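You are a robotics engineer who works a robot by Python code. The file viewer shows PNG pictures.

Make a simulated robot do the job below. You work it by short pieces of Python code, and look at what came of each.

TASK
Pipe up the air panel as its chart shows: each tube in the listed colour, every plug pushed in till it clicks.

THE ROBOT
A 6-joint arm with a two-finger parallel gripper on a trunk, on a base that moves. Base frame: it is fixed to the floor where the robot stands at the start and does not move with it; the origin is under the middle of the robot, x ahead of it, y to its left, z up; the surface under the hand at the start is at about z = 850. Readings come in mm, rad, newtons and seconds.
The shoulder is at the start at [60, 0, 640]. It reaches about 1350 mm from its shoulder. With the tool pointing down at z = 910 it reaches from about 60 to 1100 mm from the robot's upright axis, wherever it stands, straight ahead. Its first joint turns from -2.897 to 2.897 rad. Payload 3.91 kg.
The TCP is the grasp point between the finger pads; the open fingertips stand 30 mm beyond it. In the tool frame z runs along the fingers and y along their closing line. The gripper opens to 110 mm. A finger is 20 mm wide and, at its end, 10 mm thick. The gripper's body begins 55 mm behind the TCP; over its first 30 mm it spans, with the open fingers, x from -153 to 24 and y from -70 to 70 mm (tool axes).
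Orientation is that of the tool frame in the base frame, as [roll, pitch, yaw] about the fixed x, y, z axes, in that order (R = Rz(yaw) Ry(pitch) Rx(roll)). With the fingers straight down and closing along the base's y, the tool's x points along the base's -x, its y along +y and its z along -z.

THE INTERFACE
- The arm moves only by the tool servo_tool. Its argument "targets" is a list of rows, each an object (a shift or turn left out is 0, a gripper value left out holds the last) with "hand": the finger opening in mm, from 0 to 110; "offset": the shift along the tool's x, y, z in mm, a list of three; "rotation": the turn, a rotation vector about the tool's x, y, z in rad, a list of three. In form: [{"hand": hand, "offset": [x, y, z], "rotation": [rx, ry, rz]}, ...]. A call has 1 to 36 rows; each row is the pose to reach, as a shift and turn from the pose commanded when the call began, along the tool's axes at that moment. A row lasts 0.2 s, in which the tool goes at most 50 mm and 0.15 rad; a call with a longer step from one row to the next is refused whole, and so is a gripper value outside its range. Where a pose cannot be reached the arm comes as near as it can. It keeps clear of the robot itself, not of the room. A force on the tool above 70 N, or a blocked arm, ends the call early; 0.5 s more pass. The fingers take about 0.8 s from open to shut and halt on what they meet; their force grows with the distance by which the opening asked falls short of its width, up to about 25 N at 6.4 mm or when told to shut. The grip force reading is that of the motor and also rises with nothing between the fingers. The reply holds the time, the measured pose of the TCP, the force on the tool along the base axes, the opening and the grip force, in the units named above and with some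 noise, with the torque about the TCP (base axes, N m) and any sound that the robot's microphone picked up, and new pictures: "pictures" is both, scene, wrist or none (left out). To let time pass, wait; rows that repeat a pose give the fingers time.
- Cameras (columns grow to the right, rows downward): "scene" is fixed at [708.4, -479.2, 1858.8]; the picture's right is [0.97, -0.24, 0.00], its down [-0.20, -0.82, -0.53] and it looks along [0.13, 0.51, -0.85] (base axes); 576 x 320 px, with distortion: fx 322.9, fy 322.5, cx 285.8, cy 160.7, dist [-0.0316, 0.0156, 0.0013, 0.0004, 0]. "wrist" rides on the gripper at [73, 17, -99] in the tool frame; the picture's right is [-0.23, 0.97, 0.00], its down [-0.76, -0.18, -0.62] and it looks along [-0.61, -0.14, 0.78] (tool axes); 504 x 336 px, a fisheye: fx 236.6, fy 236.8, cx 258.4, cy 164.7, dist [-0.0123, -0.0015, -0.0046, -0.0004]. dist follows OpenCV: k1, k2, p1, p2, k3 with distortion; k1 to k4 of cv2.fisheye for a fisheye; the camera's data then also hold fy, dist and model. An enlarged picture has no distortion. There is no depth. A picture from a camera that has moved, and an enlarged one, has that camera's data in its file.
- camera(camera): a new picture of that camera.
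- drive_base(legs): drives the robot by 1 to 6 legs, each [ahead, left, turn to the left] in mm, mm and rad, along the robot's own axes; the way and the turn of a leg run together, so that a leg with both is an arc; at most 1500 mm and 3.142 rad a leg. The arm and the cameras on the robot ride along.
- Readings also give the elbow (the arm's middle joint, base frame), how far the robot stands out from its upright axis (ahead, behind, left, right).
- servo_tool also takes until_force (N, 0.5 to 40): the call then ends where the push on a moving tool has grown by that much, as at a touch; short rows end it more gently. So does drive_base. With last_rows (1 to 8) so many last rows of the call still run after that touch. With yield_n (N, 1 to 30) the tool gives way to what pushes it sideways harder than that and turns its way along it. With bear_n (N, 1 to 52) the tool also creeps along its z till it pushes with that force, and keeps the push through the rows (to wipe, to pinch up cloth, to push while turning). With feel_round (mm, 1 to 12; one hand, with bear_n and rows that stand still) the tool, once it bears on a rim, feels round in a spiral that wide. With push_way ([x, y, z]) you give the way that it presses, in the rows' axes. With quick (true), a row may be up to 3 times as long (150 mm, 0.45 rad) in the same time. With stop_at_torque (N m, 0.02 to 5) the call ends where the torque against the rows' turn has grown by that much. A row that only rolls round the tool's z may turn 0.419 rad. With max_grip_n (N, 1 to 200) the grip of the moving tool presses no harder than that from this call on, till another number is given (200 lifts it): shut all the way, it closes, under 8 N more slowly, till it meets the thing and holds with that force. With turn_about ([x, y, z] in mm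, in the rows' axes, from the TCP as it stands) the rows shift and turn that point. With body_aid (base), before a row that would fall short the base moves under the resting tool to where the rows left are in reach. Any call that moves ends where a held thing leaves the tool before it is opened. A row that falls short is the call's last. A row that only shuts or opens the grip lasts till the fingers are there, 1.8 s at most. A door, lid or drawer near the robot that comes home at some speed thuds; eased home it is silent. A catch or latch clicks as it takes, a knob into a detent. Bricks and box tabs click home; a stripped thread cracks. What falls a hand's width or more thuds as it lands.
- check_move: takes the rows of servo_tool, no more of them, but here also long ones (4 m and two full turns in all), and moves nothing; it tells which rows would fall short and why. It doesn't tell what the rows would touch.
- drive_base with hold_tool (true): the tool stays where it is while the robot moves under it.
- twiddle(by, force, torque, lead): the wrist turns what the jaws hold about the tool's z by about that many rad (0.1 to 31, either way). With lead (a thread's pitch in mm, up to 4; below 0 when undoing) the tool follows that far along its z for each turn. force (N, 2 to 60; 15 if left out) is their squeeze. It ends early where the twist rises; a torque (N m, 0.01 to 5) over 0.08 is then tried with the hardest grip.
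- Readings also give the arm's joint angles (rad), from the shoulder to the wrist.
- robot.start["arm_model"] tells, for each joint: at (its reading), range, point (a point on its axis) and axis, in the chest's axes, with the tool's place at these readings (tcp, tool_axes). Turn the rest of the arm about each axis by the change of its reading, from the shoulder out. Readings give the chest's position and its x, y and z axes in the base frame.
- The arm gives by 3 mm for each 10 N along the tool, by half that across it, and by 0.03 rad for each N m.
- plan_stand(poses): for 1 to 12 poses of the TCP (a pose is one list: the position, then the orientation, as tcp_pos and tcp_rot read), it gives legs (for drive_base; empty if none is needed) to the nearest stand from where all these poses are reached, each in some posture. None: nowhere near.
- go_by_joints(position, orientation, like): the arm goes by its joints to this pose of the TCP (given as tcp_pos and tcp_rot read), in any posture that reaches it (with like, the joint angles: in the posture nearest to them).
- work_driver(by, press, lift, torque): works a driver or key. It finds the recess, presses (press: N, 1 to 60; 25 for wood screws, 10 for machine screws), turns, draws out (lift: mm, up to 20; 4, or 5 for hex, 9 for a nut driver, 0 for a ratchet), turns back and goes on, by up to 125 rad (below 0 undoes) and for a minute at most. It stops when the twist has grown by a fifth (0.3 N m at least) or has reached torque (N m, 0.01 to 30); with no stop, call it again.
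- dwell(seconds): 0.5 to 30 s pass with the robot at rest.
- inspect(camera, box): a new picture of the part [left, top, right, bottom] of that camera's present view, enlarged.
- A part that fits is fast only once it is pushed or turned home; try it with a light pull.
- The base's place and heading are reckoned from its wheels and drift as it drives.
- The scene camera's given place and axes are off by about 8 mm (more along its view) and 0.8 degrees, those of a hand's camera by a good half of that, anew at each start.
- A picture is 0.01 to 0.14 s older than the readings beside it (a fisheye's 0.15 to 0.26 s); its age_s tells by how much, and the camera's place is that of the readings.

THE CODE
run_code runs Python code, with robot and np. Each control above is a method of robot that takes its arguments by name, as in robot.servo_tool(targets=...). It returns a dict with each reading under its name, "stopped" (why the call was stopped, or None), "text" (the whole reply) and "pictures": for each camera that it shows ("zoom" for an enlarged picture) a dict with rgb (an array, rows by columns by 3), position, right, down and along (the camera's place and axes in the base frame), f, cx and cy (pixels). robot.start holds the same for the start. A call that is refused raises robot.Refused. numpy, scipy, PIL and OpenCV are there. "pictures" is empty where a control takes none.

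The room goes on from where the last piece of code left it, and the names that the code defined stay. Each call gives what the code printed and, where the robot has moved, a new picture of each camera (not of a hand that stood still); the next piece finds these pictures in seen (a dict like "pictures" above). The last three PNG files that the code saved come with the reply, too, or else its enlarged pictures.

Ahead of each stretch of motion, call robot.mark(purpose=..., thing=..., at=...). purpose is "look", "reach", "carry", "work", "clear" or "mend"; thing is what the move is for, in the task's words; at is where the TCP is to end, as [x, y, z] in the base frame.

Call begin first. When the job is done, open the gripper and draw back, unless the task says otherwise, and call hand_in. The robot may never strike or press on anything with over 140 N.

Request:
begin()

```text
The code runs in /workdir/runs/start0.
time: 0.0
tcp_pos: [451.0, 456.8, 1171.9]
tcp_rot: [-3.14, -0.002, 3.141]
ft_force: [0.3, -0.2, -0.6]
wrist_torque: [-0.01, 0.03, -0.01]
finger_gap: 109.9
gripper_force: 0.0
joint angles: [-0.867, 0.037, 0.0, 1.344, 0.0, 1.759, 0.867]
elbow: [104.3, 50.6, 1230.2]
robot x, y, heading: [-2.8, -0.0, -0.001]
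stands out: [605.0, 305.0, 527.0, 305.0]
chest position: [61.8, 1.2, 639.5]
chest axes: [[1.0, 0.0, -0.0024], [0.0, 1.0, -0.0017], [0.0024, 0.0017, 1.0]]
at 0 s; pictures: scene, wrist
```

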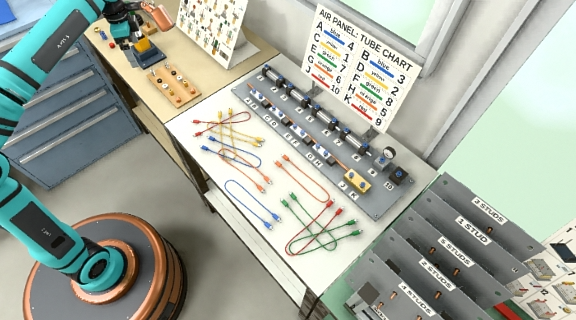

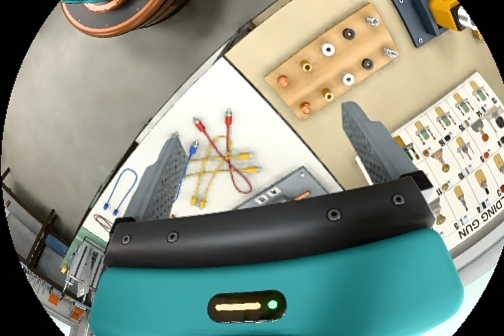

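```python
import pprint
print(robot.start.keys())
pprint.pprint({k:v for k,v in robot.start.items() if k not in('pictures','text')})
for k,v in robot.start['pictures'].items():
    print(k,{a:b for a,b in v.items() if a!='rgb'})
from PIL import Image
def zoom(cam,box,name):
    r=robot.inspect(camera=cam,box=box)
    p=r['pictures']['zoom']
    Image.fromarray(p['rgb']).save(name)
    print(p['rgb'].shape,{a:b for a,b in p.items() if a!='rgb'})
    return p
z1=zoom('scene',[290,0,430,140],'z1.png')
z2=zoom('scene',[230,55,420,225],'z2.png')
z3=zoom('scene',[180,95,380,265],'z3.png')
```

```text
dict_keys(['stopped', 'text', 'time', 'tcp_pos', 'tcp_rot', 'ft_force', 'wrist_torque', 'finger_gap', 'gripper_force', 'joint angles', 'elbow', 'robot x, y, heading', 'stands out', 'chest position', 'chest axes', 'pictures', 'arm_model'])
{'arm_model': {'at': [-0.86691,
                      0.03665,
                      0.0,
                      1.34425,
                      -0.0007,
                      1.75929,
                      0.86673],
               'axis': [[0.0024, 0.0017, -1.0],
                        [-0.7623, 0.6472, -0.0007],
                        [0.0, 0.0, 0.0],
                        [-0.7623, 0.6472, -0.0007],
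                        [0.6351, 0.7483, 0.1915],
                        [-0.7622, 0.6473, -0.0014],
                        [0.0038, 0.0023, -1.0]],
               'point': [[-1.2, -0.8, -149.3],
                         [-1.5, -1.1, 0.7],
                         [2.3, 3.6, 178.4],
                         [41.0, 49.7, 591.6],
                         [146.5, 174.0, 670.5],
                         [382.8, 452.5, 741.7],
                         [383.1, 452.6, 671.7]],
               'range': [[-2.86234, 2.86234],
                         [-1.46608, 2.05949],
                         [0.0, 0.0],
                         [0.03491, 2.56563],
                         [-2.86234, 2.86234],
                         [-2.00713, 2.00713],
                         [-3.00197, 3.00197]],
               'slides': [False, False, False, False, False, False, False],
               'tcp': [383.6, 452.9, 536.7],
               'tool_axes': [[-1.0, -0.0001, -0.0038],
                             [-0.0001, 1.0, 0.0023],
                             [0.0038, 0.0023, -1.0]]},
 'chest axes': [[1.0, 0.0, -0.0024],
                [0.0, 1.0, -0.0017],
                [0.0024, 0.0017, 1.0]],
 'chest position': [61.8, 1.2, 639.5],
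 'elbow': [104.3, 50.6, 1230.2],
 'finger_gap': 109.9,
 'ft_force': [0.3, -0.2, -0.6],
 'gripper_force': 0.0,
 'joint angles': [-0.867, 0.037, 0.0, 1.344, 0.0, 1.759, 0.867],
 'robot x, y, heading': [-2.8, -0.0, -0.001],
 'stands out': [605.0, 305.0, 527.0, 305.0],
 'stopped': None,
 'tcp_pos': [451.0, 456.8, 1171.9],
 'tcp_rot': [-3.14, -0.002, 3.141],
 'time': 0.0,
 'wrist_torque': [-0.01, 0.03, -0.01]}
scene {'position': array([ 708.4, -479.2, 1858.8]), 'right': array([ 0.9706, -0.2405,  0.    ]), 'down': array([-0.2042, -0.824 , -0.5285]), 'along': array([ 0.1271,  0.513 , -0.8489]), 'f': 322.9, 'cx': 285.8, 'cy': 160.7, 'fy': 322.5, 'dist': array([-0.0316,  0.0156,  0.0013,  0.0004,  0.    ]), 'model': 'radial', 'age_s': 0.109}
wrist {'position': array([ 374.5,  474.9, 1272.5]), 'right': array([ 0.2278,  0.9738, -0.0016]), 'down': array([ 0.762 , -0.1772,  0.6229]), 'along': array([ 0.6062, -0.1431, -0.7823]), 'f': 236.6, 'cx': 258.4, 'cy': 164.7, 'fy': 236.8, 'dist': array([-0.0123, -0.0015, -0.0046, -0.0004]), 'model': 'fisheye', 'age_s': 0.193}
(320, 576, 3) {'position': array([ 708.4, -479.2, 1858.8]), 'right': array([ 0.9706, -0.2405,  0.    ]), 'down': array([-0.2042, -0.824 , -0.5285]), 'along': array([ 0.1271,  0.513 , -0.8489]), 'f': 725.9, 'cx': 119.2, 'cy': 366.5, 'age_s': 0.109}
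(320, 576, 3) {'position': array([ 708.4, -479.2, 1858.8]), 'right': array([ 0.9706, -0.2405,  0.    ]), 'down': array([-0.2042, -0.824 , -0.5285]), 'along': array([ 0.1271,  0.513 , -0.8489]), 'f': 602.5, 'cx': 214.1, 'cy': 199.3, 'age_s': 0.109}
(320, 576, 3) {'position': array([ 708.4, -479.2, 1858.8]), 'right': array([ 0.9706, -0.2405,  0.    ]), 'down': array([-0.2042, -0.824 , -0.5285]), 'along': array([ 0.1271,  0.513 , -0.8489]), 'f': 603.7, 'cx': 298.9, 'cy': 123.7, 'age_s': 0.109}
at 0 s; pictures: z1.png, z2.png, z3.png
```

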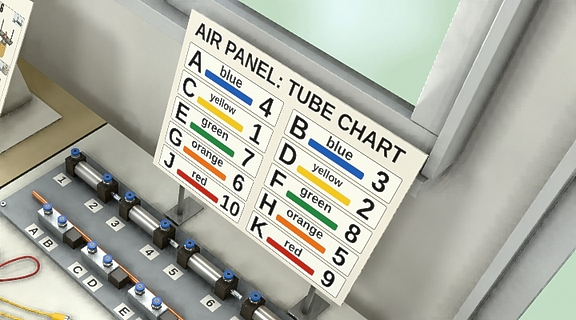

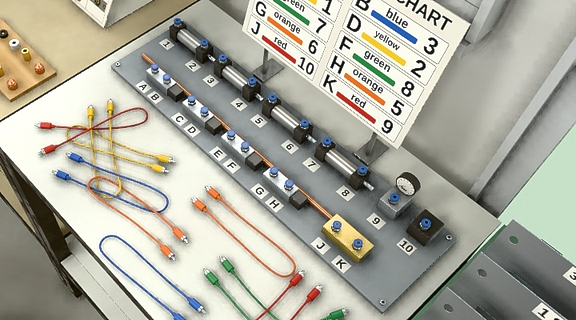

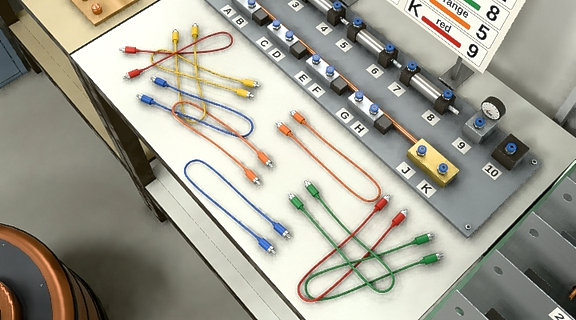

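```python
z1=zoom('scene',[185,100,281,154],'z1.png')
z2=zoom('scene',[190,135,286,189],'z2.png')
z3=zoom('scene',[270,185,380,260],'z3.png')
```

```text
(320, 576, 3) {'position': array([ 708.4, -479.2, 1858.8]), 'right': array([ 0.9706, -0.2405,  0.    ]), 'down': array([-0.2042, -0.824 , -0.5285]), 'along': array([ 0.1271,  0.513 , -0.8489]), 'f': 1899.0, 'cx': 599.9, 'cy': 359.3, 'age_s': 0.109}
(320, 576, 3) {'position': array([ 708.4, -479.2, 1858.8]), 'right': array([ 0.9706, -0.2405,  0.    ]), 'down': array([-0.2042, -0.824 , -0.5285]), 'along': array([ 0.1271,  0.513 , -0.8489]), 'f': 1904.8, 'cx': 570.9, 'cy': 152.4, 'age_s': 0.109}
(320, 576, 3) {'position': array([ 708.4, -479.2, 1858.8]), 'right': array([ 0.9706, -0.2405,  0.    ]), 'down': array([-0.2042, -0.824 , -0.5285]), 'along': array([ 0.1271,  0.513 , -0.8489]), 'f': 1370.6, 'cx': 120.9, 'cy': -103.5, 'age_s': 0.109}
at 0 s; pictures: z1.png, z2.png, z3.png
```

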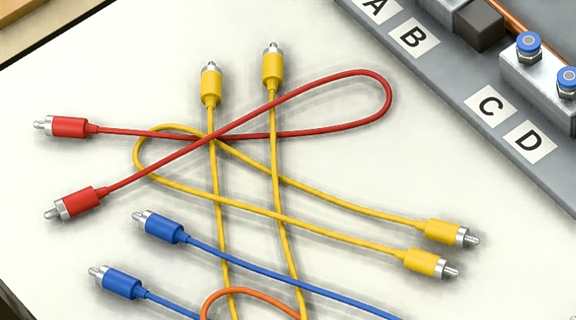

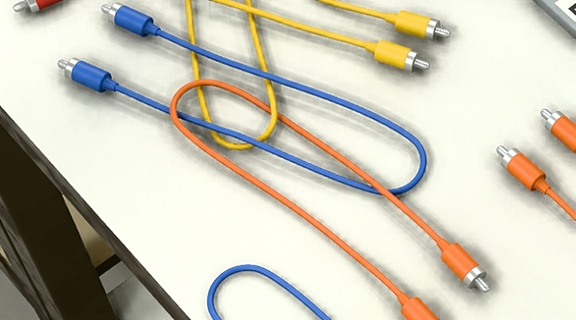

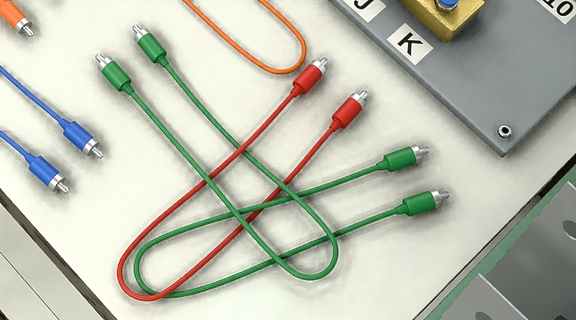

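```python
z1=zoom('scene',[235,60,331,114],'z1.png')
z2=zoom('scene',[325,140,421,204],'z2.png')
z3=zoom('wrist',[170,100,280,215],'z3.png')
```

```text
(320, 576, 3) {'position': array([ 708.4, -479.2, 1858.8]), 'right': array([ 0.9706, -0.2405,  0.    ]), 'down': array([-0.2042, -0.824 , -0.5285]), 'along': array([ 0.1271,  0.513 , -0.8489]), 'f': 1896.1, 'cx': 304.4, 'cy': 594.8, 'age_s': 0.109}
(320, 576, 3) {'position': array([ 708.4, -479.2, 1858.8]), 'right': array([ 0.9706, -0.2405,  0.    ]), 'down': array([-0.2042, -0.824 , -0.5285]), 'along': array([ 0.1271,  0.513 , -0.8489]), 'f': 1604.4, 'cx': -147.1, 'cy': 103.7, 'age_s': 0.109}
(504, 504, 3) {'position': array([ 374.5,  474.9, 1272.5]), 'right': array([ 0.2278,  0.9738, -0.0016]), 'down': array([ 0.762 , -0.1772,  0.6229]), 'along': array([ 0.6062, -0.1431, -0.7823]), 'f': 963.4, 'cx': 401.0, 'cy': 284.7, 'age_s': 0.193}
at 0 s; pictures: z1.png, z2.png, z3.png
```

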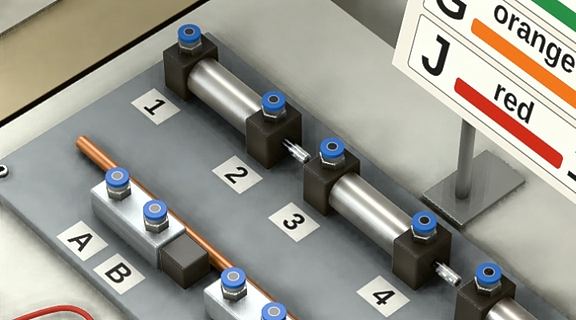

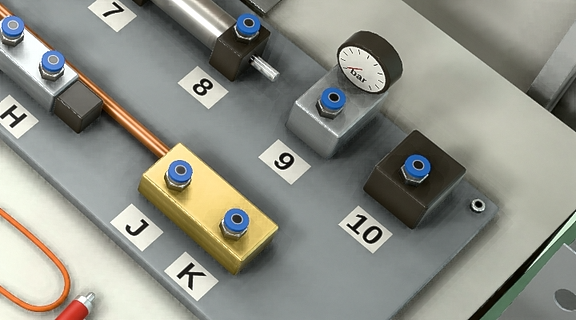

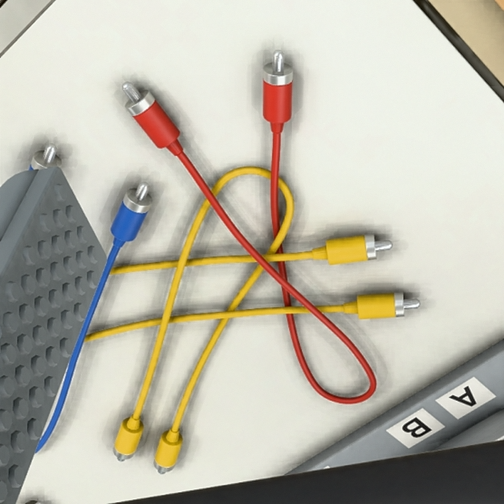

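```python
import cv2
from scipy.spatial.transform import Rotation as Rot
def camM(p): return np.array([p['right'],p['down'],p['along']],float)
def orth(M):
    U,_,Vt=np.linalg.svd(M); return U@Vt
def proj(p,X):
    X=np.asarray(X,float); sh=X.shape[:-1]
    c=(X.reshape(-1,3)-np.asarray(p['position']))@orth(camM(p)).T
    f=p['f']; fy=p.get('fy',f)
    m=p.get('model')
    if m=='fisheye':
        r=np.hypot(c[:,0],c[:,1]); th=np.arctan2(r,c[:,2]); k=p['dist']
        td=th*(1+k[0]*th**2+k[1]*th**4+k[2]*th**6+k[3]*th**8)
        s=td/np.maximum(r,1e-9); x=c[:,0]*s; y=c[:,1]*s
    else:
        x=c[:,0]/c[:,2]; y=c[:,1]/c[:,2]
        if m=='radial':
            k=p['dist']; r2=x*x+y*y; g=1+k[0]*r2+k[1]*r2*r2+k[4]*r2**3
            x,y=x*g+2*k[2]*x*y+k[3]*(r2+2*x*x), y*g+k[2]*(r2+2*y*y)+2*k[3]*x*y
    return np.stack([f*x+p['cx'],fy*y+p['cy']],-1).reshape(sh+(2,))
def ray(p,uv):
    u,v=uv; f=p['f']; fy=p.get('fy',f); m=p.get('model')
    x=(u-p['cx'])/f; y=(v-p['cy'])/fy
    if m=='fisheye':
        td=np.hypot(x,y); k=p['dist']; th=td
        for i in range(20): th=td/(1+k[0]*th**2+k[1]*th**4+k[2]*th**6+k[3]*th**8)
        s=np.sin(th)/max(td,1e-9); d=np.array([x*s,y*s,np.cos(th)])
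    else:
        if m=='radial':
            K=np.array([[f,0,p['cx']],[0,fy,p['cy']],[0,0,1]])
            x,y=cv2.undistortPoints(np.array([[[u,v]]],float),K,np.array(p['dist']))[0,0]
        d=np.array([x,y,1.]); d/=np.linalg.norm(d)
    return orth(camM(p)).T@d
def onz(p,uv,z):
    d=ray(p,uv); o=np.asarray(p['position'],float); return o+d*(z-o[2])/d[2]
def insp(cam,box):
    return robot.inspect(camera=cam,box=[int(b) for b in box])['pictures']['zoom']
def save(img,name): Image.fromarray(img).save(name)
S0=robot.start['pictures']['scene']; W0=robot.start['pictures']['wrist']
for n,uv in dict(tl=(166,123),bl=(317,296),br=(438,172)).items(): print(n,onz(S0,uv,850))
def tiles(cam,x0,y0,x1,y1,w=96,h=54,ov=10):
    T=[]
    for y in range(y0,y1,h-ov):
        for x in range(x0,x1,w-ov):
            T.append(insp(cam,[x,y,x+w,y+h]))
    return T
def ortho(T,org,ex,ey,w,h,s,z):
    # pixel (i,j) -> org+ex*j/s+ey*i/s
    jj,ii=np.meshgrid(np.arange(w),np.arange(h))
    X=np.zeros((h,w,3)); X[...,:2]=np.asarray(org)[:2]+jj[...,None]/s*np.asarray(ex)[:2]+ii[...,None]/s*np.asarray(ey)[:2]; X[...,2]=z
    acc=np.zeros((h,w,3)); wt=np.zeros((h,w))
    for p in T:
        uv=proj(p,X).astype(np.float32); H,Wd=p['rgb'].shape[:2]
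        m=np.minimum(np.minimum(uv[...,0],Wd-1-uv[...,0]),np.minimum(uv[...,1],H-1-uv[...,1])).clip(0,None)**2
        im=cv2.remap(p['rgb'],uv[...,0],uv[...,1],cv2.INTER_LINEAR)
        acc+=im*m[...,None]; wt+=m
    return (acc/np.maximum(wt,1e-6)[...,None]).astype(np.uint8)
T0=tiles('scene',160,45,430,270)
print(len(T0))
top=ortho(T0,[1200,600],[0,-1],[-1,0],1200,900,1.0,856)
save(top,'top.png')
z1=zoom('scene',[70,0,200,72],'z1.png')
```

```text
tl [437.99272469 418.00215808 850.        ]
bl [ 835.73308492 -344.81496879  850.        ]
br [1383.06584382  -48.67047501  850.        ]
24
(320, 576, 3) {'position': array([ 708.4, -479.2, 1858.8]), 'right': array([ 0.9706, -0.2405,  0.    ]), 'down': array([-0.2042, -0.824 , -0.5285]), 'along': array([ 0.1271,  0.513 , -0.8489]), 'f': 1385.8, 'cx': 944.2, 'cy': 703.3, 'age_s': 0.109}
at 0 s; pictures: top.png, z1.png
```

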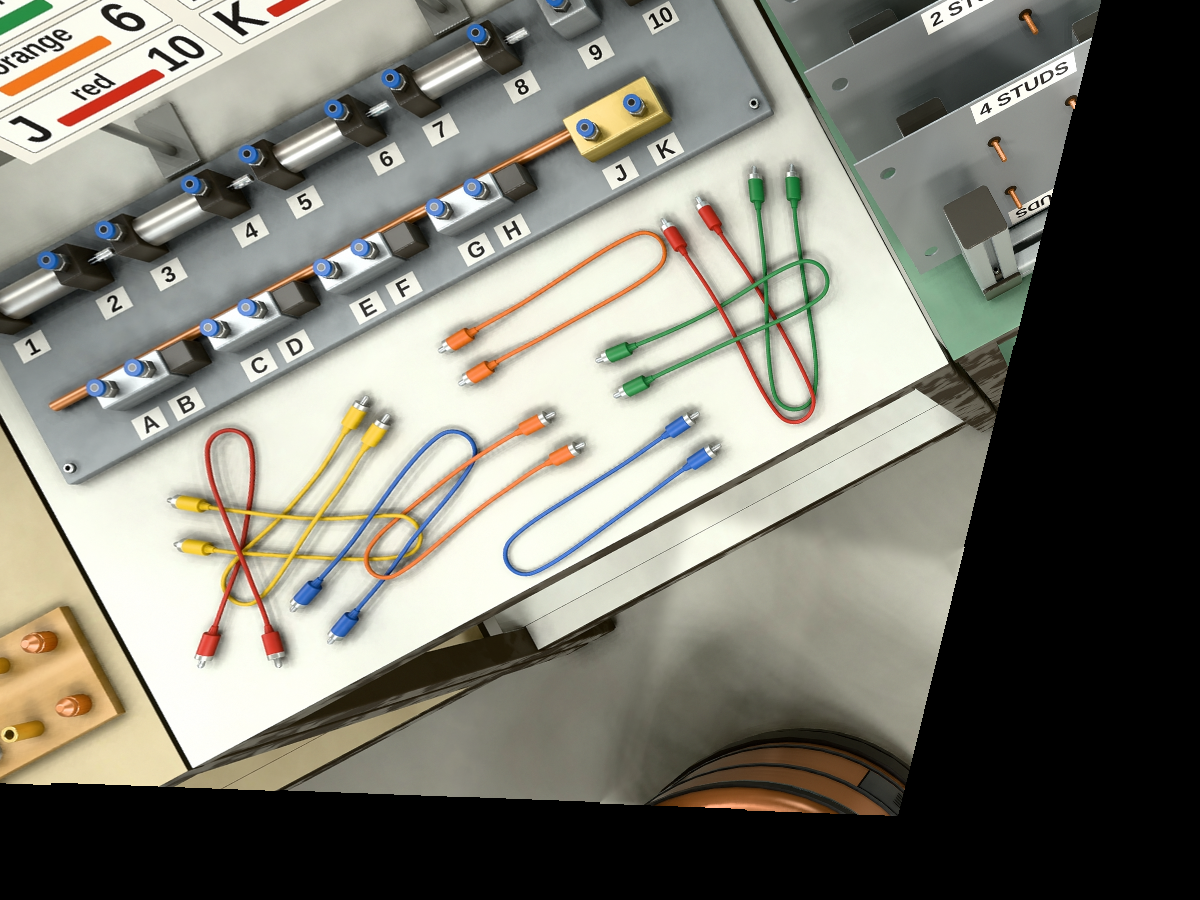

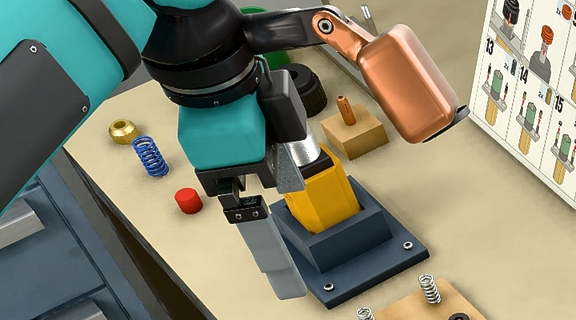

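```python
def Rof(rpy): return Rot.from_euler('xyz',rpy).as_matrix()
p0=np.array(robot.start['tcp_pos']); R0=Rof(robot.start['tcp_rot'])
z=insp('scene',[80,0,190,70])
im=cv2.resize(z['rgb'],None,fx=2,fy=2,interpolation=cv2.INTER_CUBIC)
def mk(im,p,X,s=1,c=(255,0,0),t=None,r=3):
    uv=(proj(p,X)+0.5)*s-0.5
    cv2.circle(im,(int(round(uv[0])),int(round(uv[1]))),r,c,-1)
    if t: cv2.putText(im,t,(int(uv[0])+4,int(uv[1])-4),0,0.45,c,1,cv2.LINE_AA)
for t in [(0,0,0),(0,55,30),(0,-55,30),(73,17,-99),(-153,0,-55),(-153,0,-85),(24,-70,-55),(-24,-70,-55),(0,0,-135),(0,0,-205)]:
    mk(im,z,p0+R0@np.array(t),2,t=str(t))
save(im,'z1.png')
z2=zoom('wrist',[90,80,440,336],'z2.png')
# panel frame
a=np.array([1200-484,600-74.]); b=np.array([1200-113,600-772.]); print((b-a)/np.linalg.norm(b-a),np.linalg.norm(b-a))
```

```text
(504, 504, 3) {'position': array([ 374.5,  474.9, 1272.5]), 'right': array([ 0.2278,  0.9738, -0.0016]), 'down': array([ 0.762 , -0.1772,  0.6229]), 'along': array([ 0.6062, -0.1431, -0.7823]), 'f': 197.5, 'cx': 234.1, 'cy': 172.8, 'age_s': 0.193}
[ 0.46934021 -0.88301742] 790.4713783559781
at 0 s; pictures: z1.png, z2.png
```

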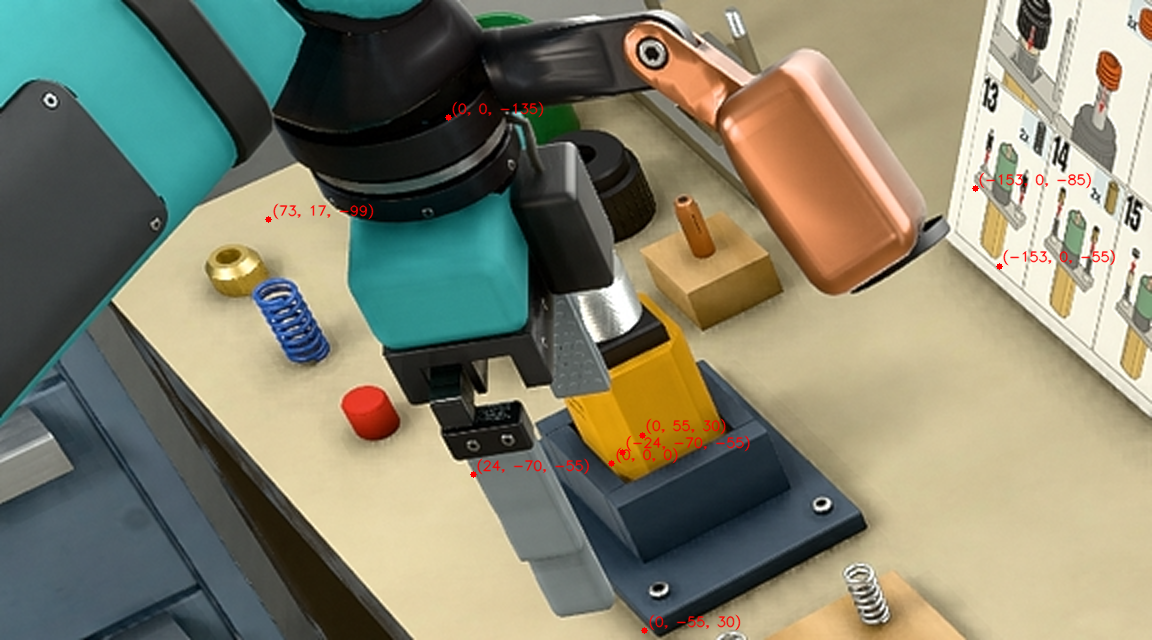

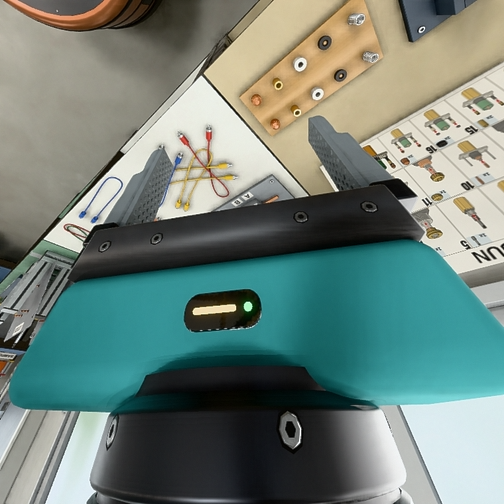

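```python
AM=robot.start['arm_model']
JI=[0,1,3,4,5,6]
AX=np.array(AM['axis'])[JI]; AX/=np.linalg.norm(AX,axis=1)[:,None]
PT=np.array(AM['point'])[JI]; Q0=np.array(AM['at'])[JI]; RG=np.array(AM['range'])[JI]
TA=orth(np.array(AM['tool_axes']).T); TP=np.array(AM['tcp'])
def rodr(a,t):
    K=np.array([[0,-a[2],a[1]],[a[2],0,-a[0]],[-a[1],a[0],0]]); return np.eye(3)+np.sin(t)*K+(1-np.cos(t))*K@K
def fk(q,ch):
    R=ch[1].copy(); t=ch[0].copy(); ax=[];pt=[]
    for i in range(6):
        ax.append(R@AX[i]); pt.append(R@PT[i]+t)
        Ri=rodr(AX[i],q[i]-Q0[i]); t=R@(PT[i]-Ri@PT[i])+t; R=R@Ri
    return R@TP+t,R@TA,np.array(ax),np.array(pt)
def ik(p,R,q,ch,n=60):
    q=np.array(q,float)
    for i in range(n):
        pp,RR,ax,pt=fk(q,ch)
        e=np.r_[(p-pp)/300,Rot.from_matrix(R@RR.T).as_rotvec()]
        if np.linalg.norm(e)<1e-4: break
        J=np.r_[np.cross(ax,pp-pt).T/300,ax.T]
        dq=np.linalg.solve(J.T@J+1e-5*np.eye(6),J.T@e)
        q+=dq*min(1,0.3/np.abs(dq).max())
    return q,np.linalg.norm(e)
U=np.array([0.4693,-0.8830,0]); V=np.array([0.8830,0.4693,0]); Z=np.array([0,0,1.])
def W(u,v,z): return U*u+V*v+Z*z
def uvz(X): X=np.asarray(X); return np.stack([X@U,X@V,X[...,2]],-1)
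def toolR(psi,phi):
    # psi: heading (deg, in u,v frame) of the tool x axis; phi: tilt, + = camera side down
    h=U*np.cos(np.radians(psi))+V*np.sin(np.radians(psi)); f=np.radians(phi)
    x=h*np.cos(f)-Z*np.sin(f); z=-h*np.sin(f)-Z*np.cos(f)
    return np.array([x,np.cross(z,x),z]).T
def topb(c,r): return np.array([1200-r,600-c,858.])
plugs0={'redL1':((208,645),(203,666)),'redL2':((273,645),(278,666)),'yel1a':((355,415),(366,396)),'yel1b':((377,432),(389,413)),
'yel2a':((190,504),(167,500)),'yel2b':((196,548),(174,545)),'blu1a':((308,593),(291,610)),'blu1b':((345,625),(329,643)),
'or1a':((535,423),(555,413)),'or1b':((565,455),(586,445)),'or2a':((460,340),(439,350)),'or2b':((480,372),(459,382)),
'blu2a':((680,426),(699,413)),'blu2b':((702,459),(721,446)),'gr1a':((618,352),(596,359)),'gr1b':((635,385),(614,394)),
'redRa':((674,238),(663,218)),'redRb':((708,215),(698,197)),'gr2a':((757,188),(755,164)),'gr2b':((794,188),(793,164))}
def best_ik(p,R,ch):
    out=[]
    az=np.arctan2(p[1]-ch[0][1],p[0]-ch[0][0])-np.arctan2(ch[1][1,0],ch[1][0,0])
    for q6 in(-2,0,2):
        q,e=ik(p,R,[-az,0.1,1.7,0,1.3,q6],ch)
        q[5]=(q[5]+np.pi)%(2*np.pi)-np.pi
        if e<1e-3: out.append((min((q-RG[:,0]).min(),(RG[:,1]-q).min()),q))
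    return max(out,key=lambda t:t[0]) if out else (-9,None)
np.set_printoptions(precision=2,suppress=True,linewidth=160)
for (bu,bv) in[(260,150)]:
    Rb=np.array([V,-U,Z]).T
    ch=(W(bu,bv+62,640),Rb)
    for n,(c,t) in plugs0.items():
        c=topb(*c); a=uvz(topb(*t)-c); ang=np.degrees(np.arctan2(a[1],a[0]))
        R=toolR(ang+180,50); m,q=best_ik(c-R[:,2]*22,R,ch)
        print(n,uvz(c).round(0),round(ang),round(m,2),q)
z1=zoom('wrist',[320,90,430,200],'z1.png')
z2=zoom('wrist',[105,120,215,230],'z2.png')
```

```text
redL1 [-86. 674. 858.] -131 0.43 [-0.37  0.15  1.91  0.75  1.58 -2.24]
redL2 [-28. 644. 858.] -105 0.19 [-0.39  0.17  1.89  0.49  1.82 -2.56]
yel1a [152. 808. 858.] 32 0.52 [-0.47  0.04  2.05 -0.97  1.19  1.93]
yel1b [164. 783. 858.] 30 0.48 [-0.47  0.    2.08 -0.95  1.22  1.96]
yel2a [-35. 807. 858.] 142 0.43 [-0.31 -0.05  2.14  1.05  0.52 -1.4 ]
yel2b [-51. 765. 858.] 144 0.38 [-0.36 -0.1   2.19  1.05  0.51 -1.39]
blu1a [ 27. 673. 858.] -163 0.43 [-0.13 -0.04  2.13  0.88  1.36 -2.07]
blu1b [ 45. 627. 858.] -160 0.37 [-0.11 -0.1   2.2   0.85  1.41 -2.12]
or1a [307. 717. 858.] -1 0.45 [-0.25 -0.03  2.12 -0.84  1.43  2.13]
or1b [319. 674. 858.] -3 0.38 [-0.24 -0.1   2.19 -0.84  1.44  2.14]
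or2a [280. 825. 858.] 177 0.56 [ 0.31  0.15  1.91  0.84  1.44 -2.11]
or2b [283. 787. 858.] 177 0.56 [ 0.33  0.09  1.98  0.83  1.45 -2.13]
blu2a [434. 646. 858.] 6 0.27 [-0.   -0.22  2.3  -0.97  1.18  1.91]
blu2b [438. 606. 858.] 6 0.21 [ 0.01 -0.29  2.36 -0.97  1.18  1.9 ]
gr1a [414. 740. 858.] 170 0.49 [ 0.57  0.08  2.    0.78  1.52 -2.2 ]
gr1b [413. 703. 858.] 175 0.42 [ 0.6   0.06  2.03  0.73  1.58 -2.28]
redRa [517. 815. 858.] 91 0.4 [ 0.54 -0.07  2.16  1.04  0.48 -1.36]
redRb [558. 819. 858.] 91 0.45 [ 0.6  -0.03  2.12  1.06  0.53 -1.42]
gr2a [614. 820. 858.] 67 0.46 [ 0.56 -0.02  2.11  0.57  0.22 -0.66]
gr2b [646. 803. 858.] 64 0.46 [ 0.62 -0.02  2.1   0.6   0.23 -0.7 ]
(504, 504, 3) {'position': array([ 374.5,  474.9, 1272.5]), 'right': array([ 0.23,  0.97, -0.  ]), 'down': array([ 0.76, -0.18,  0.62]), 'along': array([ 0.61, -0.14, -0.78]), 'f': 747.3, 'cx': -200.1, 'cy': 335.3, 'age_s': 0.193}
(504, 504, 3) {'position': array([ 374.5,  474.9, 1272.5]), 'right': array([ 0.23,  0.97, -0.  ]), 'down': array([ 0.76, -0.18,  0.62]), 'along': array([ 0.61, -0.14, -0.78]), 'f': 833.1, 'cx': 658.5, 'cy': 205.7, 'age_s': 0.193}
at 0 s; pictures: z1.png, z2.png
```

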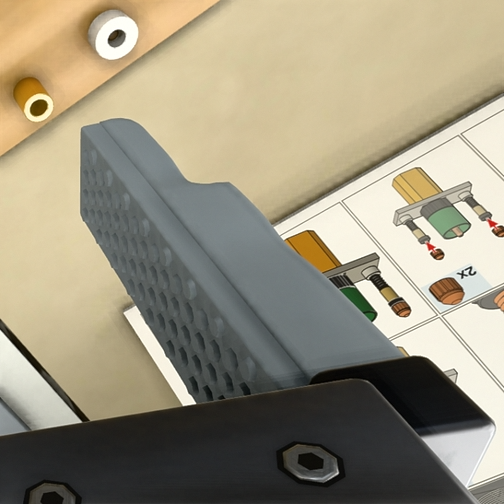

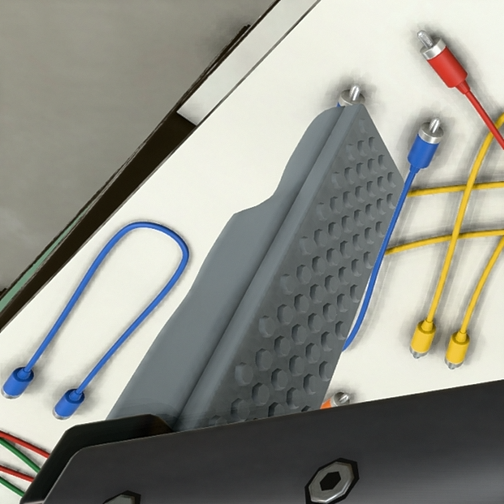

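```python
VIEWS={}
def state(r):
    return dict(p=np.array(r['tcp_pos'],float),R=Rof(r['tcp_rot']),q=np.array(r['joint angles'])[JI],ch=(np.array(r['chest position'],float),orth(np.array(r['chest axes']).T)),gap=r['finger_gap'],F=np.array(r['ft_force']),T=np.array(r['wrist_torque']))
VIEWS['w0']=dict(st=state(robot.start),full=W0,tiles=[insp('wrist',b) for b in([170,100,260,190],[230,150,320,240],[180,40,270,130])])
G0=insp('scene',[90,0,186,70])
robot.mark(purpose='reach',thing='air panel and its tubes',at=[701,327,1172])
r=robot.drive_base(legs=[[250,-130,0]])
print(r['text'])
ST=state(r)
```

```text
time: 2.3
tcp_pos: [698.6, 326.4, 1172.8]
tcp_rot: [-3.14, -0.002, 3.141]
ft_force: [0.0, -0.3, 0.2]
wrist_torque: [0.0, 0.01, 0.01]
finger_gap: 109.9
gripper_force: 0.0
joint angles: [-0.867, 0.037, 0.0, 1.344, 0.0, 1.761, 0.867]
elbow: [352.0, -79.1, 1230.5]
robot x, y, heading: [248.6, -133.8, 0.001]
stands out: [605.0, 305.0, 527.0, 305.0]
chest position: [309.8, -130.0, 639.6]
chest axes: [[1.0, 0.0003, -0.0024], [-0.0003, 1.0, -0.0016], [0.0024, 0.0016, 1.0]]
at 2 s; pictures: scene, wrist, 041_zoom.png, 042_zoom.png, 043_zoom.png
```

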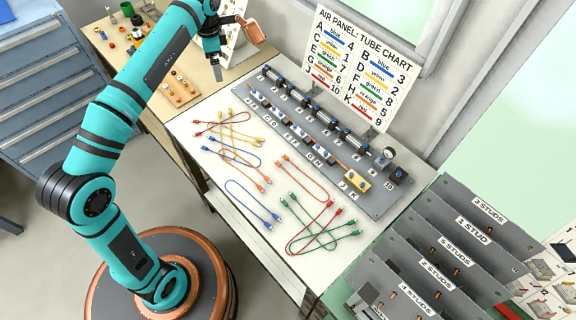

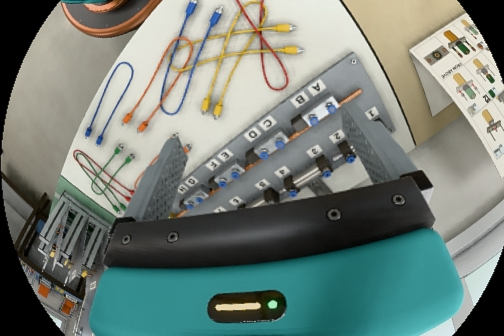

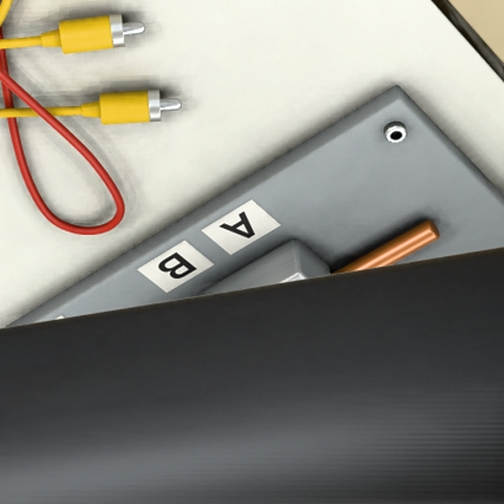

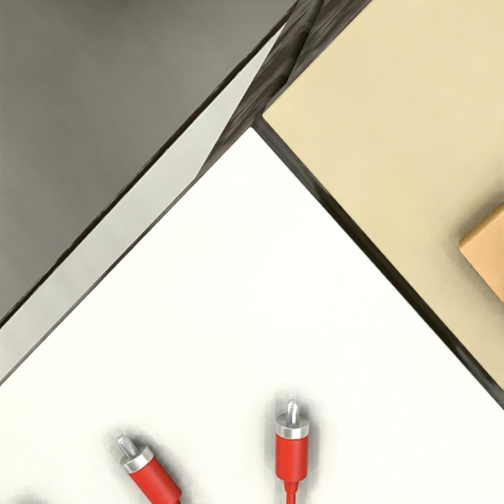

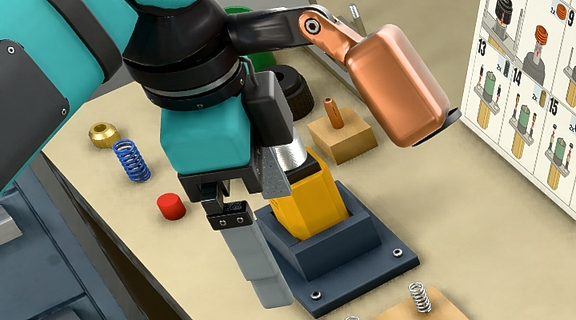

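```python
def wtiles(x0,y0,x1,y1,w=90,ov=14):
    return [insp('wrist',[x,y,x+w,y+w]) for y in range(y0,y1,w-ov) for x in range(x0,x1,w-ov)]
VIEWS['w1']=dict(st=ST,full=seen['wrist'],tiles=wtiles(70,0,360,200))
print({a:b for a,b in seen['wrist'].items() if a!='rgb'})
print(ST['R'].T@(seen['wrist']['position']-ST['p']), ST['R'].T@camM(seen['wrist']).T)
s0=VIEWS['w0']['st']; print(s0['R'].T@(W0['position']-s0['p']))
def porth(T,u0,u1,v0,v1,s,z): return ortho(T,W(u0,v1,0),U,-V,int((u1-u0)*s),int((v1-v0)*s),s,z)
a=porth(VIEWS['w1']['tiles'],-200,700,570,1170,1.3,858); save(a,'a.png')
b=porth(T0,-200,700,570,1170,1.3,858); save(b,'b.png')
G1=insp('scene',[185,0,281,85]); save(cv2.resize(G1['rgb'],None,fx=2,fy=2,interpolation=cv2.INTER_CUBIC),'c.png')
```

```text
{'position': array([ 623.8,  344.7, 1271.1]), 'right': array([ 0.23,  0.97, -0.  ]), 'down': array([ 0.76, -0.18,  0.62]), 'along': array([ 0.61, -0.14, -0.78]), 'f': 236.6, 'cx': 258.4, 'cy': 164.7, 'fy': 236.8, 'dist': array([-0.01, -0.  , -0.  , -0.  ]), 'model': 'fisheye', 'age_s': 0.188}
[ 75.01  18.1  -98.18] [[-0.23 -0.76 -0.61]
 [ 0.97 -0.18 -0.14]
 [-0.   -0.62  0.78]]
[  76.71   17.89 -100.48]
at 2 s; pictures: a.png, b.png, c.png
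```

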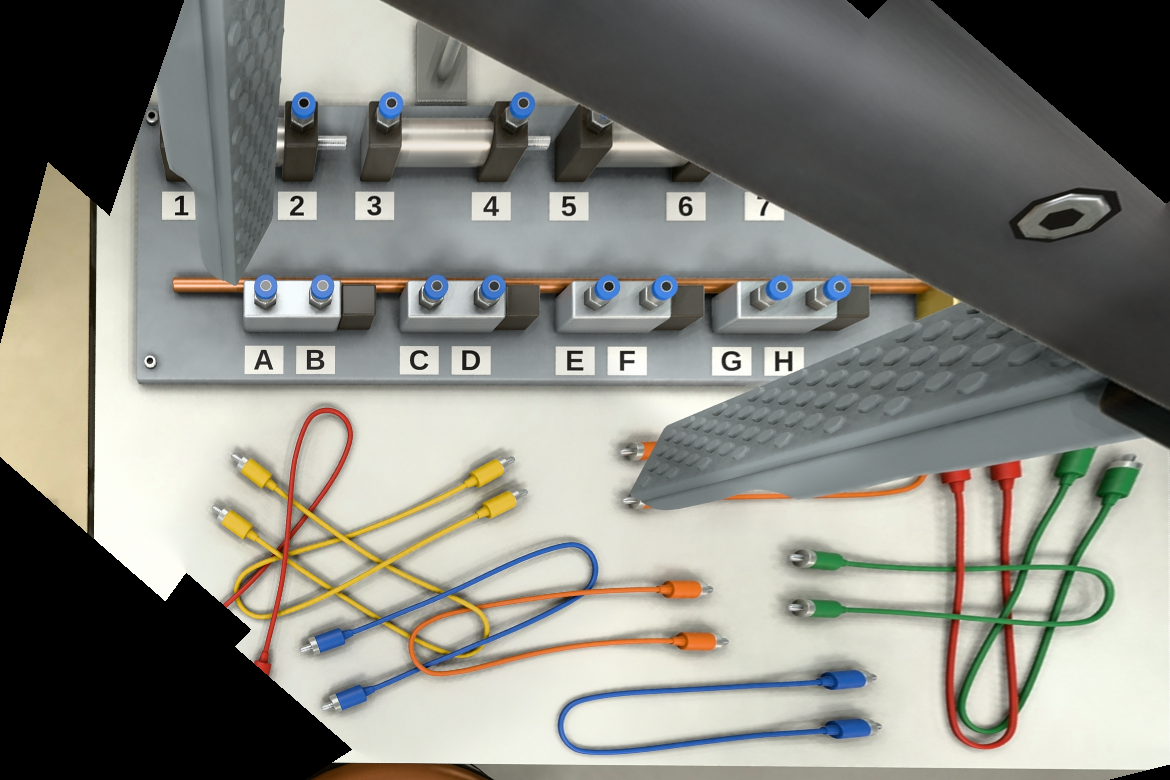

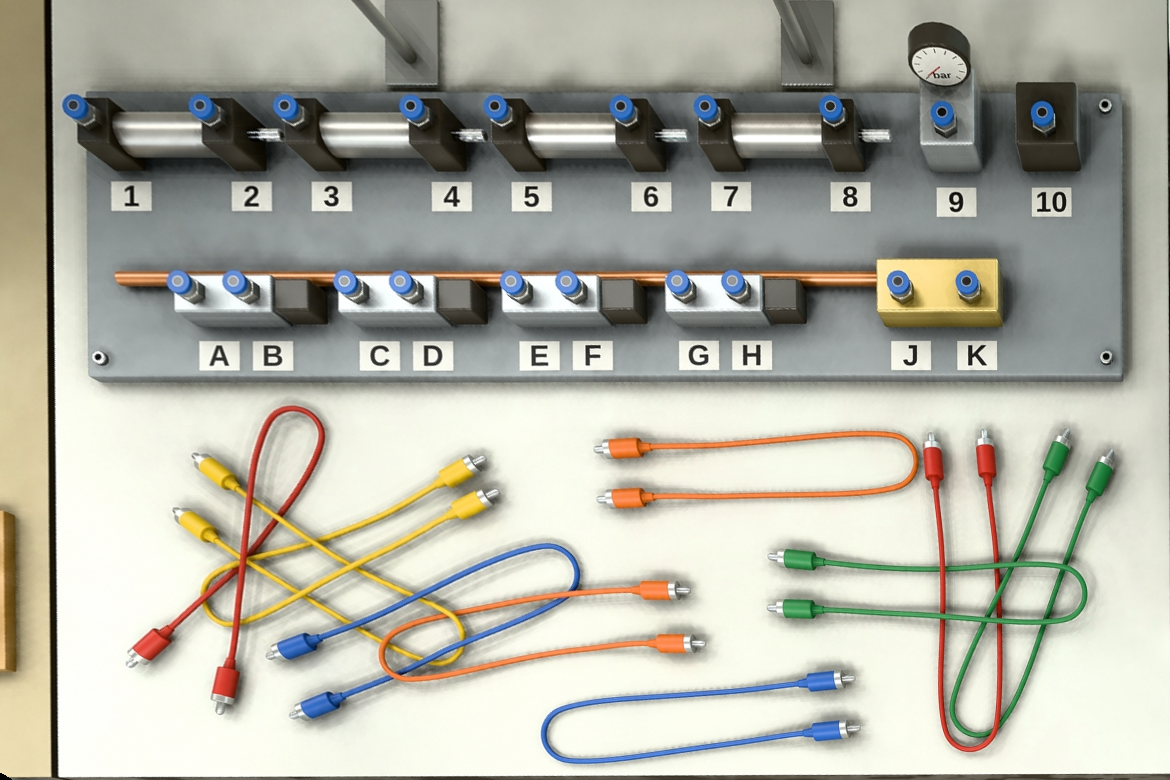

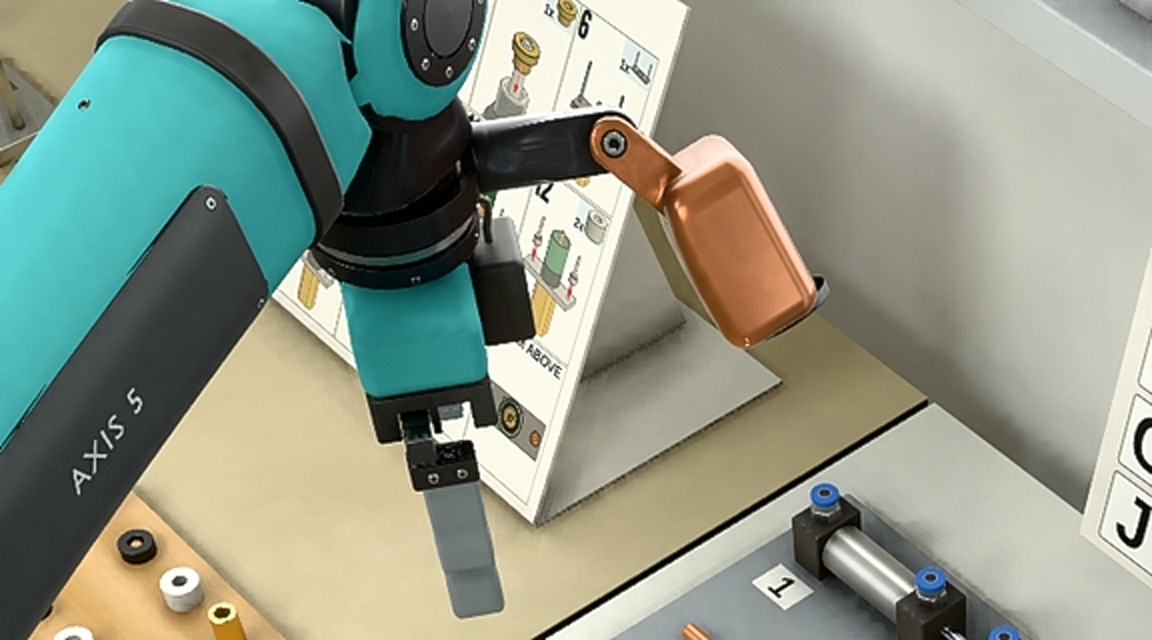

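```python
L=[]
for i in range(6):
    r=robot.camera(camera='wrist'); p=r['pictures']['wrist']
    L.append(np.r_[p['position'],p['along']*1000])
print(r.keys()); print(r['text'])
print(np.array(L))
print(np.array([t['position'] for t in VIEWS['w1']['tiles']])[:4])
save(np.zeros((8,8,3),np.uint8),'n.png')
```

```text
dict_keys(['stopped', 'text', 'taken', 'pictures'])
taken
[[ 623.8  344.7 1271.1  605.5 -142.3 -783. ]
 [ 623.8  344.7 1271.1  605.5 -142.3 -783. ]
 [ 623.8  344.7 1271.1  605.5 -142.3 -783. ]
 [ 623.8  344.7 1271.1  605.5 -142.3 -783. ]
 [ 623.8  344.7 1271.1  605.5 -142.3 -783. ]
 [ 623.8  344.7 1271.1  605.5 -142.3 -783. ]]
[[ 623.8  344.7 1271.1]
 [ 623.8  344.7 1271.1]
 [ 623.8  344.7 1271.1]
 [ 623.8  344.7 1271.1]]
at 2 s; pictures: n.png
```

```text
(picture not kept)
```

```python
from scipy import ndimage as ndi
from scipy.optimize import least_squares
def patch(T,c,half,s,z=None):
    c=np.asarray(c,float); cu=uvz(c); z=c[2] if z is None else z
    return porth(T,cu[0]-half,cu[0]+half,cu[1]-half,cu[1]+half,s,z),(lambda x,y: W(cu[0]-half+x/s,cu[1]+half-y/s,z))
def camray(p,X):
    d=orth(camM(p))@(np.asarray(X)-p['position']); return d/np.linalg.norm(d)
def pick_blob(mask,x,y,amin,amax):
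    lab,n=ndi.label(mask); best=None
    for i in range(1,n+1):
        yy,xx=np.nonzero(lab==i)
        if not amin<len(xx)<amax: continue
        if xx.min()==0 or yy.min()==0 or xx.max()==mask.shape[1]-1 or yy.max()==mask.shape[0]-1: continue
        d=np.hypot(xx.mean()-x,yy.mean()-y)
        if best is None or d<best[0]: best=(d,xx.mean(),yy.mean(),len(xx),lab==i)
    return best
def det_label(T,c):
    s=4; im,f=patch(T,c,24,s); g=im.astype(float).min(2)
    th=(np.percentile(g,92)+np.percentile(g,40))/2
    m=ndi.binary_opening(ndi.binary_fill_holes(g>th),iterations=3)
    b=pick_blob(m,24*s,24*s,500*s*s,800*s*s)
    if b is None: return None,im
    cv2.circle(im,(int(b[1]),int(b[2])),3,(255,0,0),-1)
    return f(b[1],b[2]),im
def det_port(T,c,half=18):
    s=6; im,f=patch(T,c,half,s); a=im.astype(float)
    bl=(a[...,2]-a[...,0])/(a[...,2]+20)
    m=bl>0.33
    hole=ndi.binary_fill_holes(m)&~m
    b=pick_blob(ndi.binary_opening(hole,iterations=2),half*s,half*s,20*s*s,110*s*s)
    if b is None: return None,im,0
    cv2.circle(im,(int(b[1]),int(b[2])),2,(255,0,0),-1)
    return f(b[1],b[2]),im,2*np.sqrt(b[3]/np.pi)/s
def px2w(x,y,z=858): return W(-200+x/1.3,1170-y/1.3,z)
def reproj(p,X,z):
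    o=np.asarray(p['position']); return o+(X-o)*(z-o[2])/(X[2]-o[2])
labS=dict(A=(219,356),B=(272,356),C=(379,356),D=(432,356),E=(539,356),F=(592,356),G=(698,356),H=(751,356),J=(911,356),K=(977,356))
labS.update({'1':(131,196),'2':(251,196),'3':(331,196),'4':(451,197),'5':(531,197),'6':(651,197),'7':(731,197),'8':(850,197),'9':(956,202),'10':(1051,202)})
labW=dict(A=(263,360),B=(315,360),C=(418,360),D=(470,360),E=(575,360),F=(627,361),G=(731,361))
labW.update({'2':(297,206),'3':(374,206),'4':(491,206),'5':(568,206),'6':(685,206)})
porS=dict(A=(177,281),B=(233,281),C=(344,281),D=(399,281),E=(510,281),F=(566,281),G=(677,281),H=(732,281),J=(897,281),K=(967,281))
porS.update({'1':(74,105),'2':(200,105),'3':(284,106),'4':(411,106),'5':(494,106),'6':(621,106),'7':(705,106),'8':(831,106),'9':(941,112),'10':(1042,112)})
porW=dict(A=(265,286),B=(322,286),C=(436,286),D=(493,286),E=(608,286),F=(666,286),G=(781,286),H=(839,286))
porW.update({'2':(303,103),'3':(391,103),'4':(523,103)})
VIEWS['s']=dict(full=S0,tiles=T0)
OBS={}
def montage(ims,n=8,sz=140):
    ims=[cv2.resize(i,(sz,sz),interpolation=cv2.INTER_AREA) for i in ims]
    while len(ims)%n: ims.append(np.zeros((sz,sz,3),np.uint8))
    return np.vstack([np.hstack(ims[i:i+n]) for i in range(0,len(ims),n)])
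ims=[]
for vn,lab,por in(('s',labS,porS),('w1',labW,porW)):
    v=VIEWS[vn]
    for k,xy in lab.items():
        X,im=det_label(v['tiles'],px2w(*xy))
        if X is not None: OBS[(vn,'L'+k)]=camray(v['full'],X)
        else: print('miss',vn,'L',k)
    for k,xy in por.items():
        X,im,d=det_port(v['tiles'],reproj(v['full'],px2w(*xy),905)); ims.append(im)
        if X is not None: OBS[(vn,'P'+k)]=camray(v['full'],X); print(k,round(d,1),end='; ')
        else: print('miss',vn,'P',k)
save(montage(ims),'a.png')
save(porth(VIEWS['w0']['tiles'],-200,300,570,1000,2,858),'b.png')
```

```text
A 8.7; B 8.6; C 8.6; D 8.6; E 8.6; F 8.5; G 8.5; H 8.4; J 8.0; K 7.9; 1 7.8; 2 7.7; 3 7.8; 4 7.9; 5 7.9; 6 7.8; 7 7.9; 8 7.9; 9 7.8; 10 7.7; A 7.9; B 7.9; C 7.7; D 7.6; E 7.6; F 7.5; G 7.6; H 7.6; 2 7.6; 3 7.8; 4 7.8;
at 2 s; pictures: a.png, b.png
```

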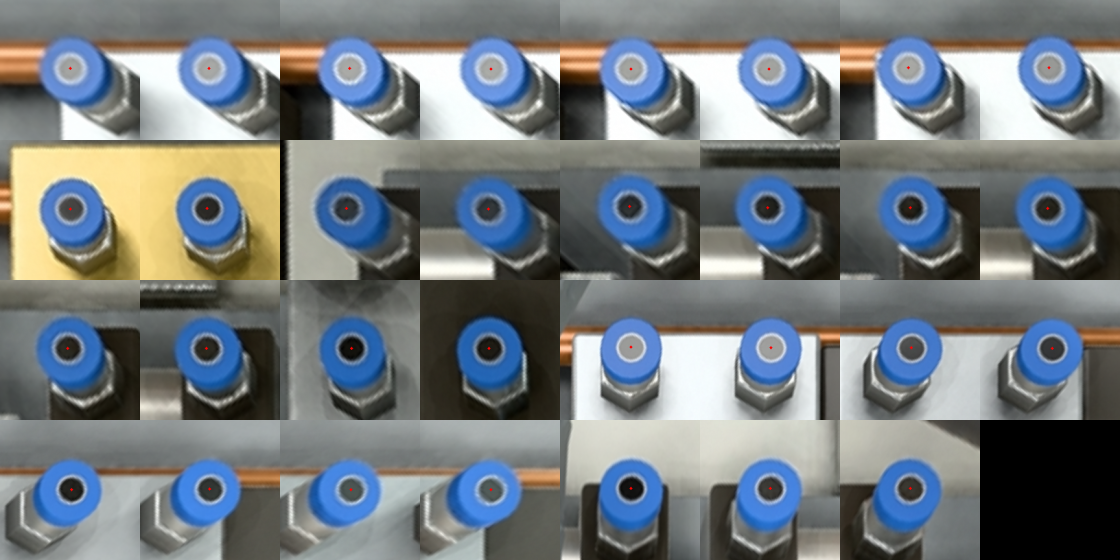

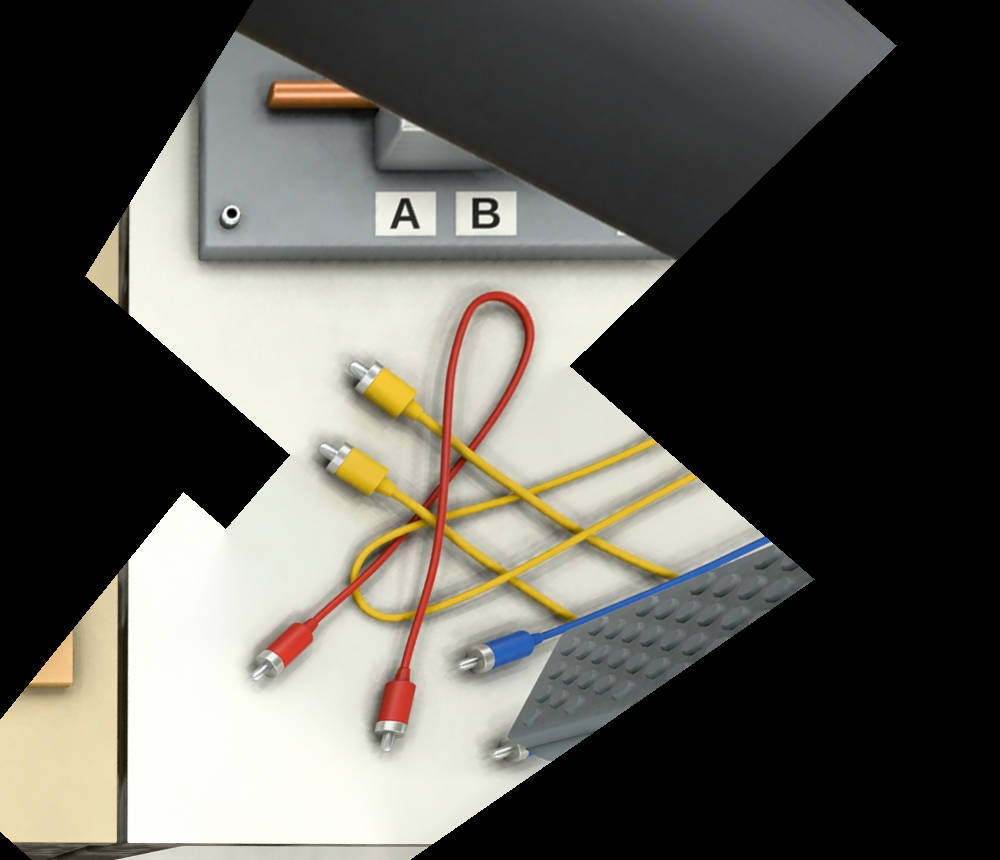

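```python
for k,xy in dict(A=(405,214),B=(486,214)).items():
    X,im=det_label(VIEWS['w0']['tiles'],W(-200+xy[0]/2,1000-xy[1]/2,858)); OBS[('w0','L'+k)]=camray(W0,X)
def det_screw(T,c):
    s=8; im,f=patch(T,c,9,s); g=im.astype(float).mean(2)
    b=pick_blob(g<70,9*s,9*s,3*s*s,25*s*s)
    return (f(b[1],b[2]) if b else None),im
ims=[]
for vn,k,c in[('w0','S1',W(-200+231/2,1000-213/2,858)),('w1','S1',px2w(150,360)),('s','S1',px2w(99,356)),('w1','S2',px2w(152,115)),('s','S3',px2w(1106,356)),('s','S4',px2w(1105,104))]:
    X,im=det_screw(VIEWS[vn]['tiles'],c); ims.append(im)
    if X is not None and k=='S1': OBS[(vn,k)]=camray(VIEWS[vn]['full'],X)
    print(vn,k,X is not None)
zr=insp('wrist',[330,92,380,142]); zl=insp('wrist',[150,122,200,172])
out=[]
for z,sg in((zl,-1),(zr,1)):
    im=z['rgb'].copy()
    for x in(-10,10):
        for y in (55,65): mk(im,z,ST['p']+ST['R']@np.array([x,sg*y,30]))
    out.append(im); print({a:b for a,b in z.items() if a in('f','cx','cy')})
save(np.hstack(out),'a.png')
```

```text
w0 S1 True
w1 S1 True
s S1 True
w1 S2 True
s S3 True
s S4 True
{'f': 1880.2, 'cx': 960.1, 'cy': 405.7}
{'f': 1830.1, 'cx': -574.4, 'cy': 665.0}
at 2 s; pictures: a.png
```

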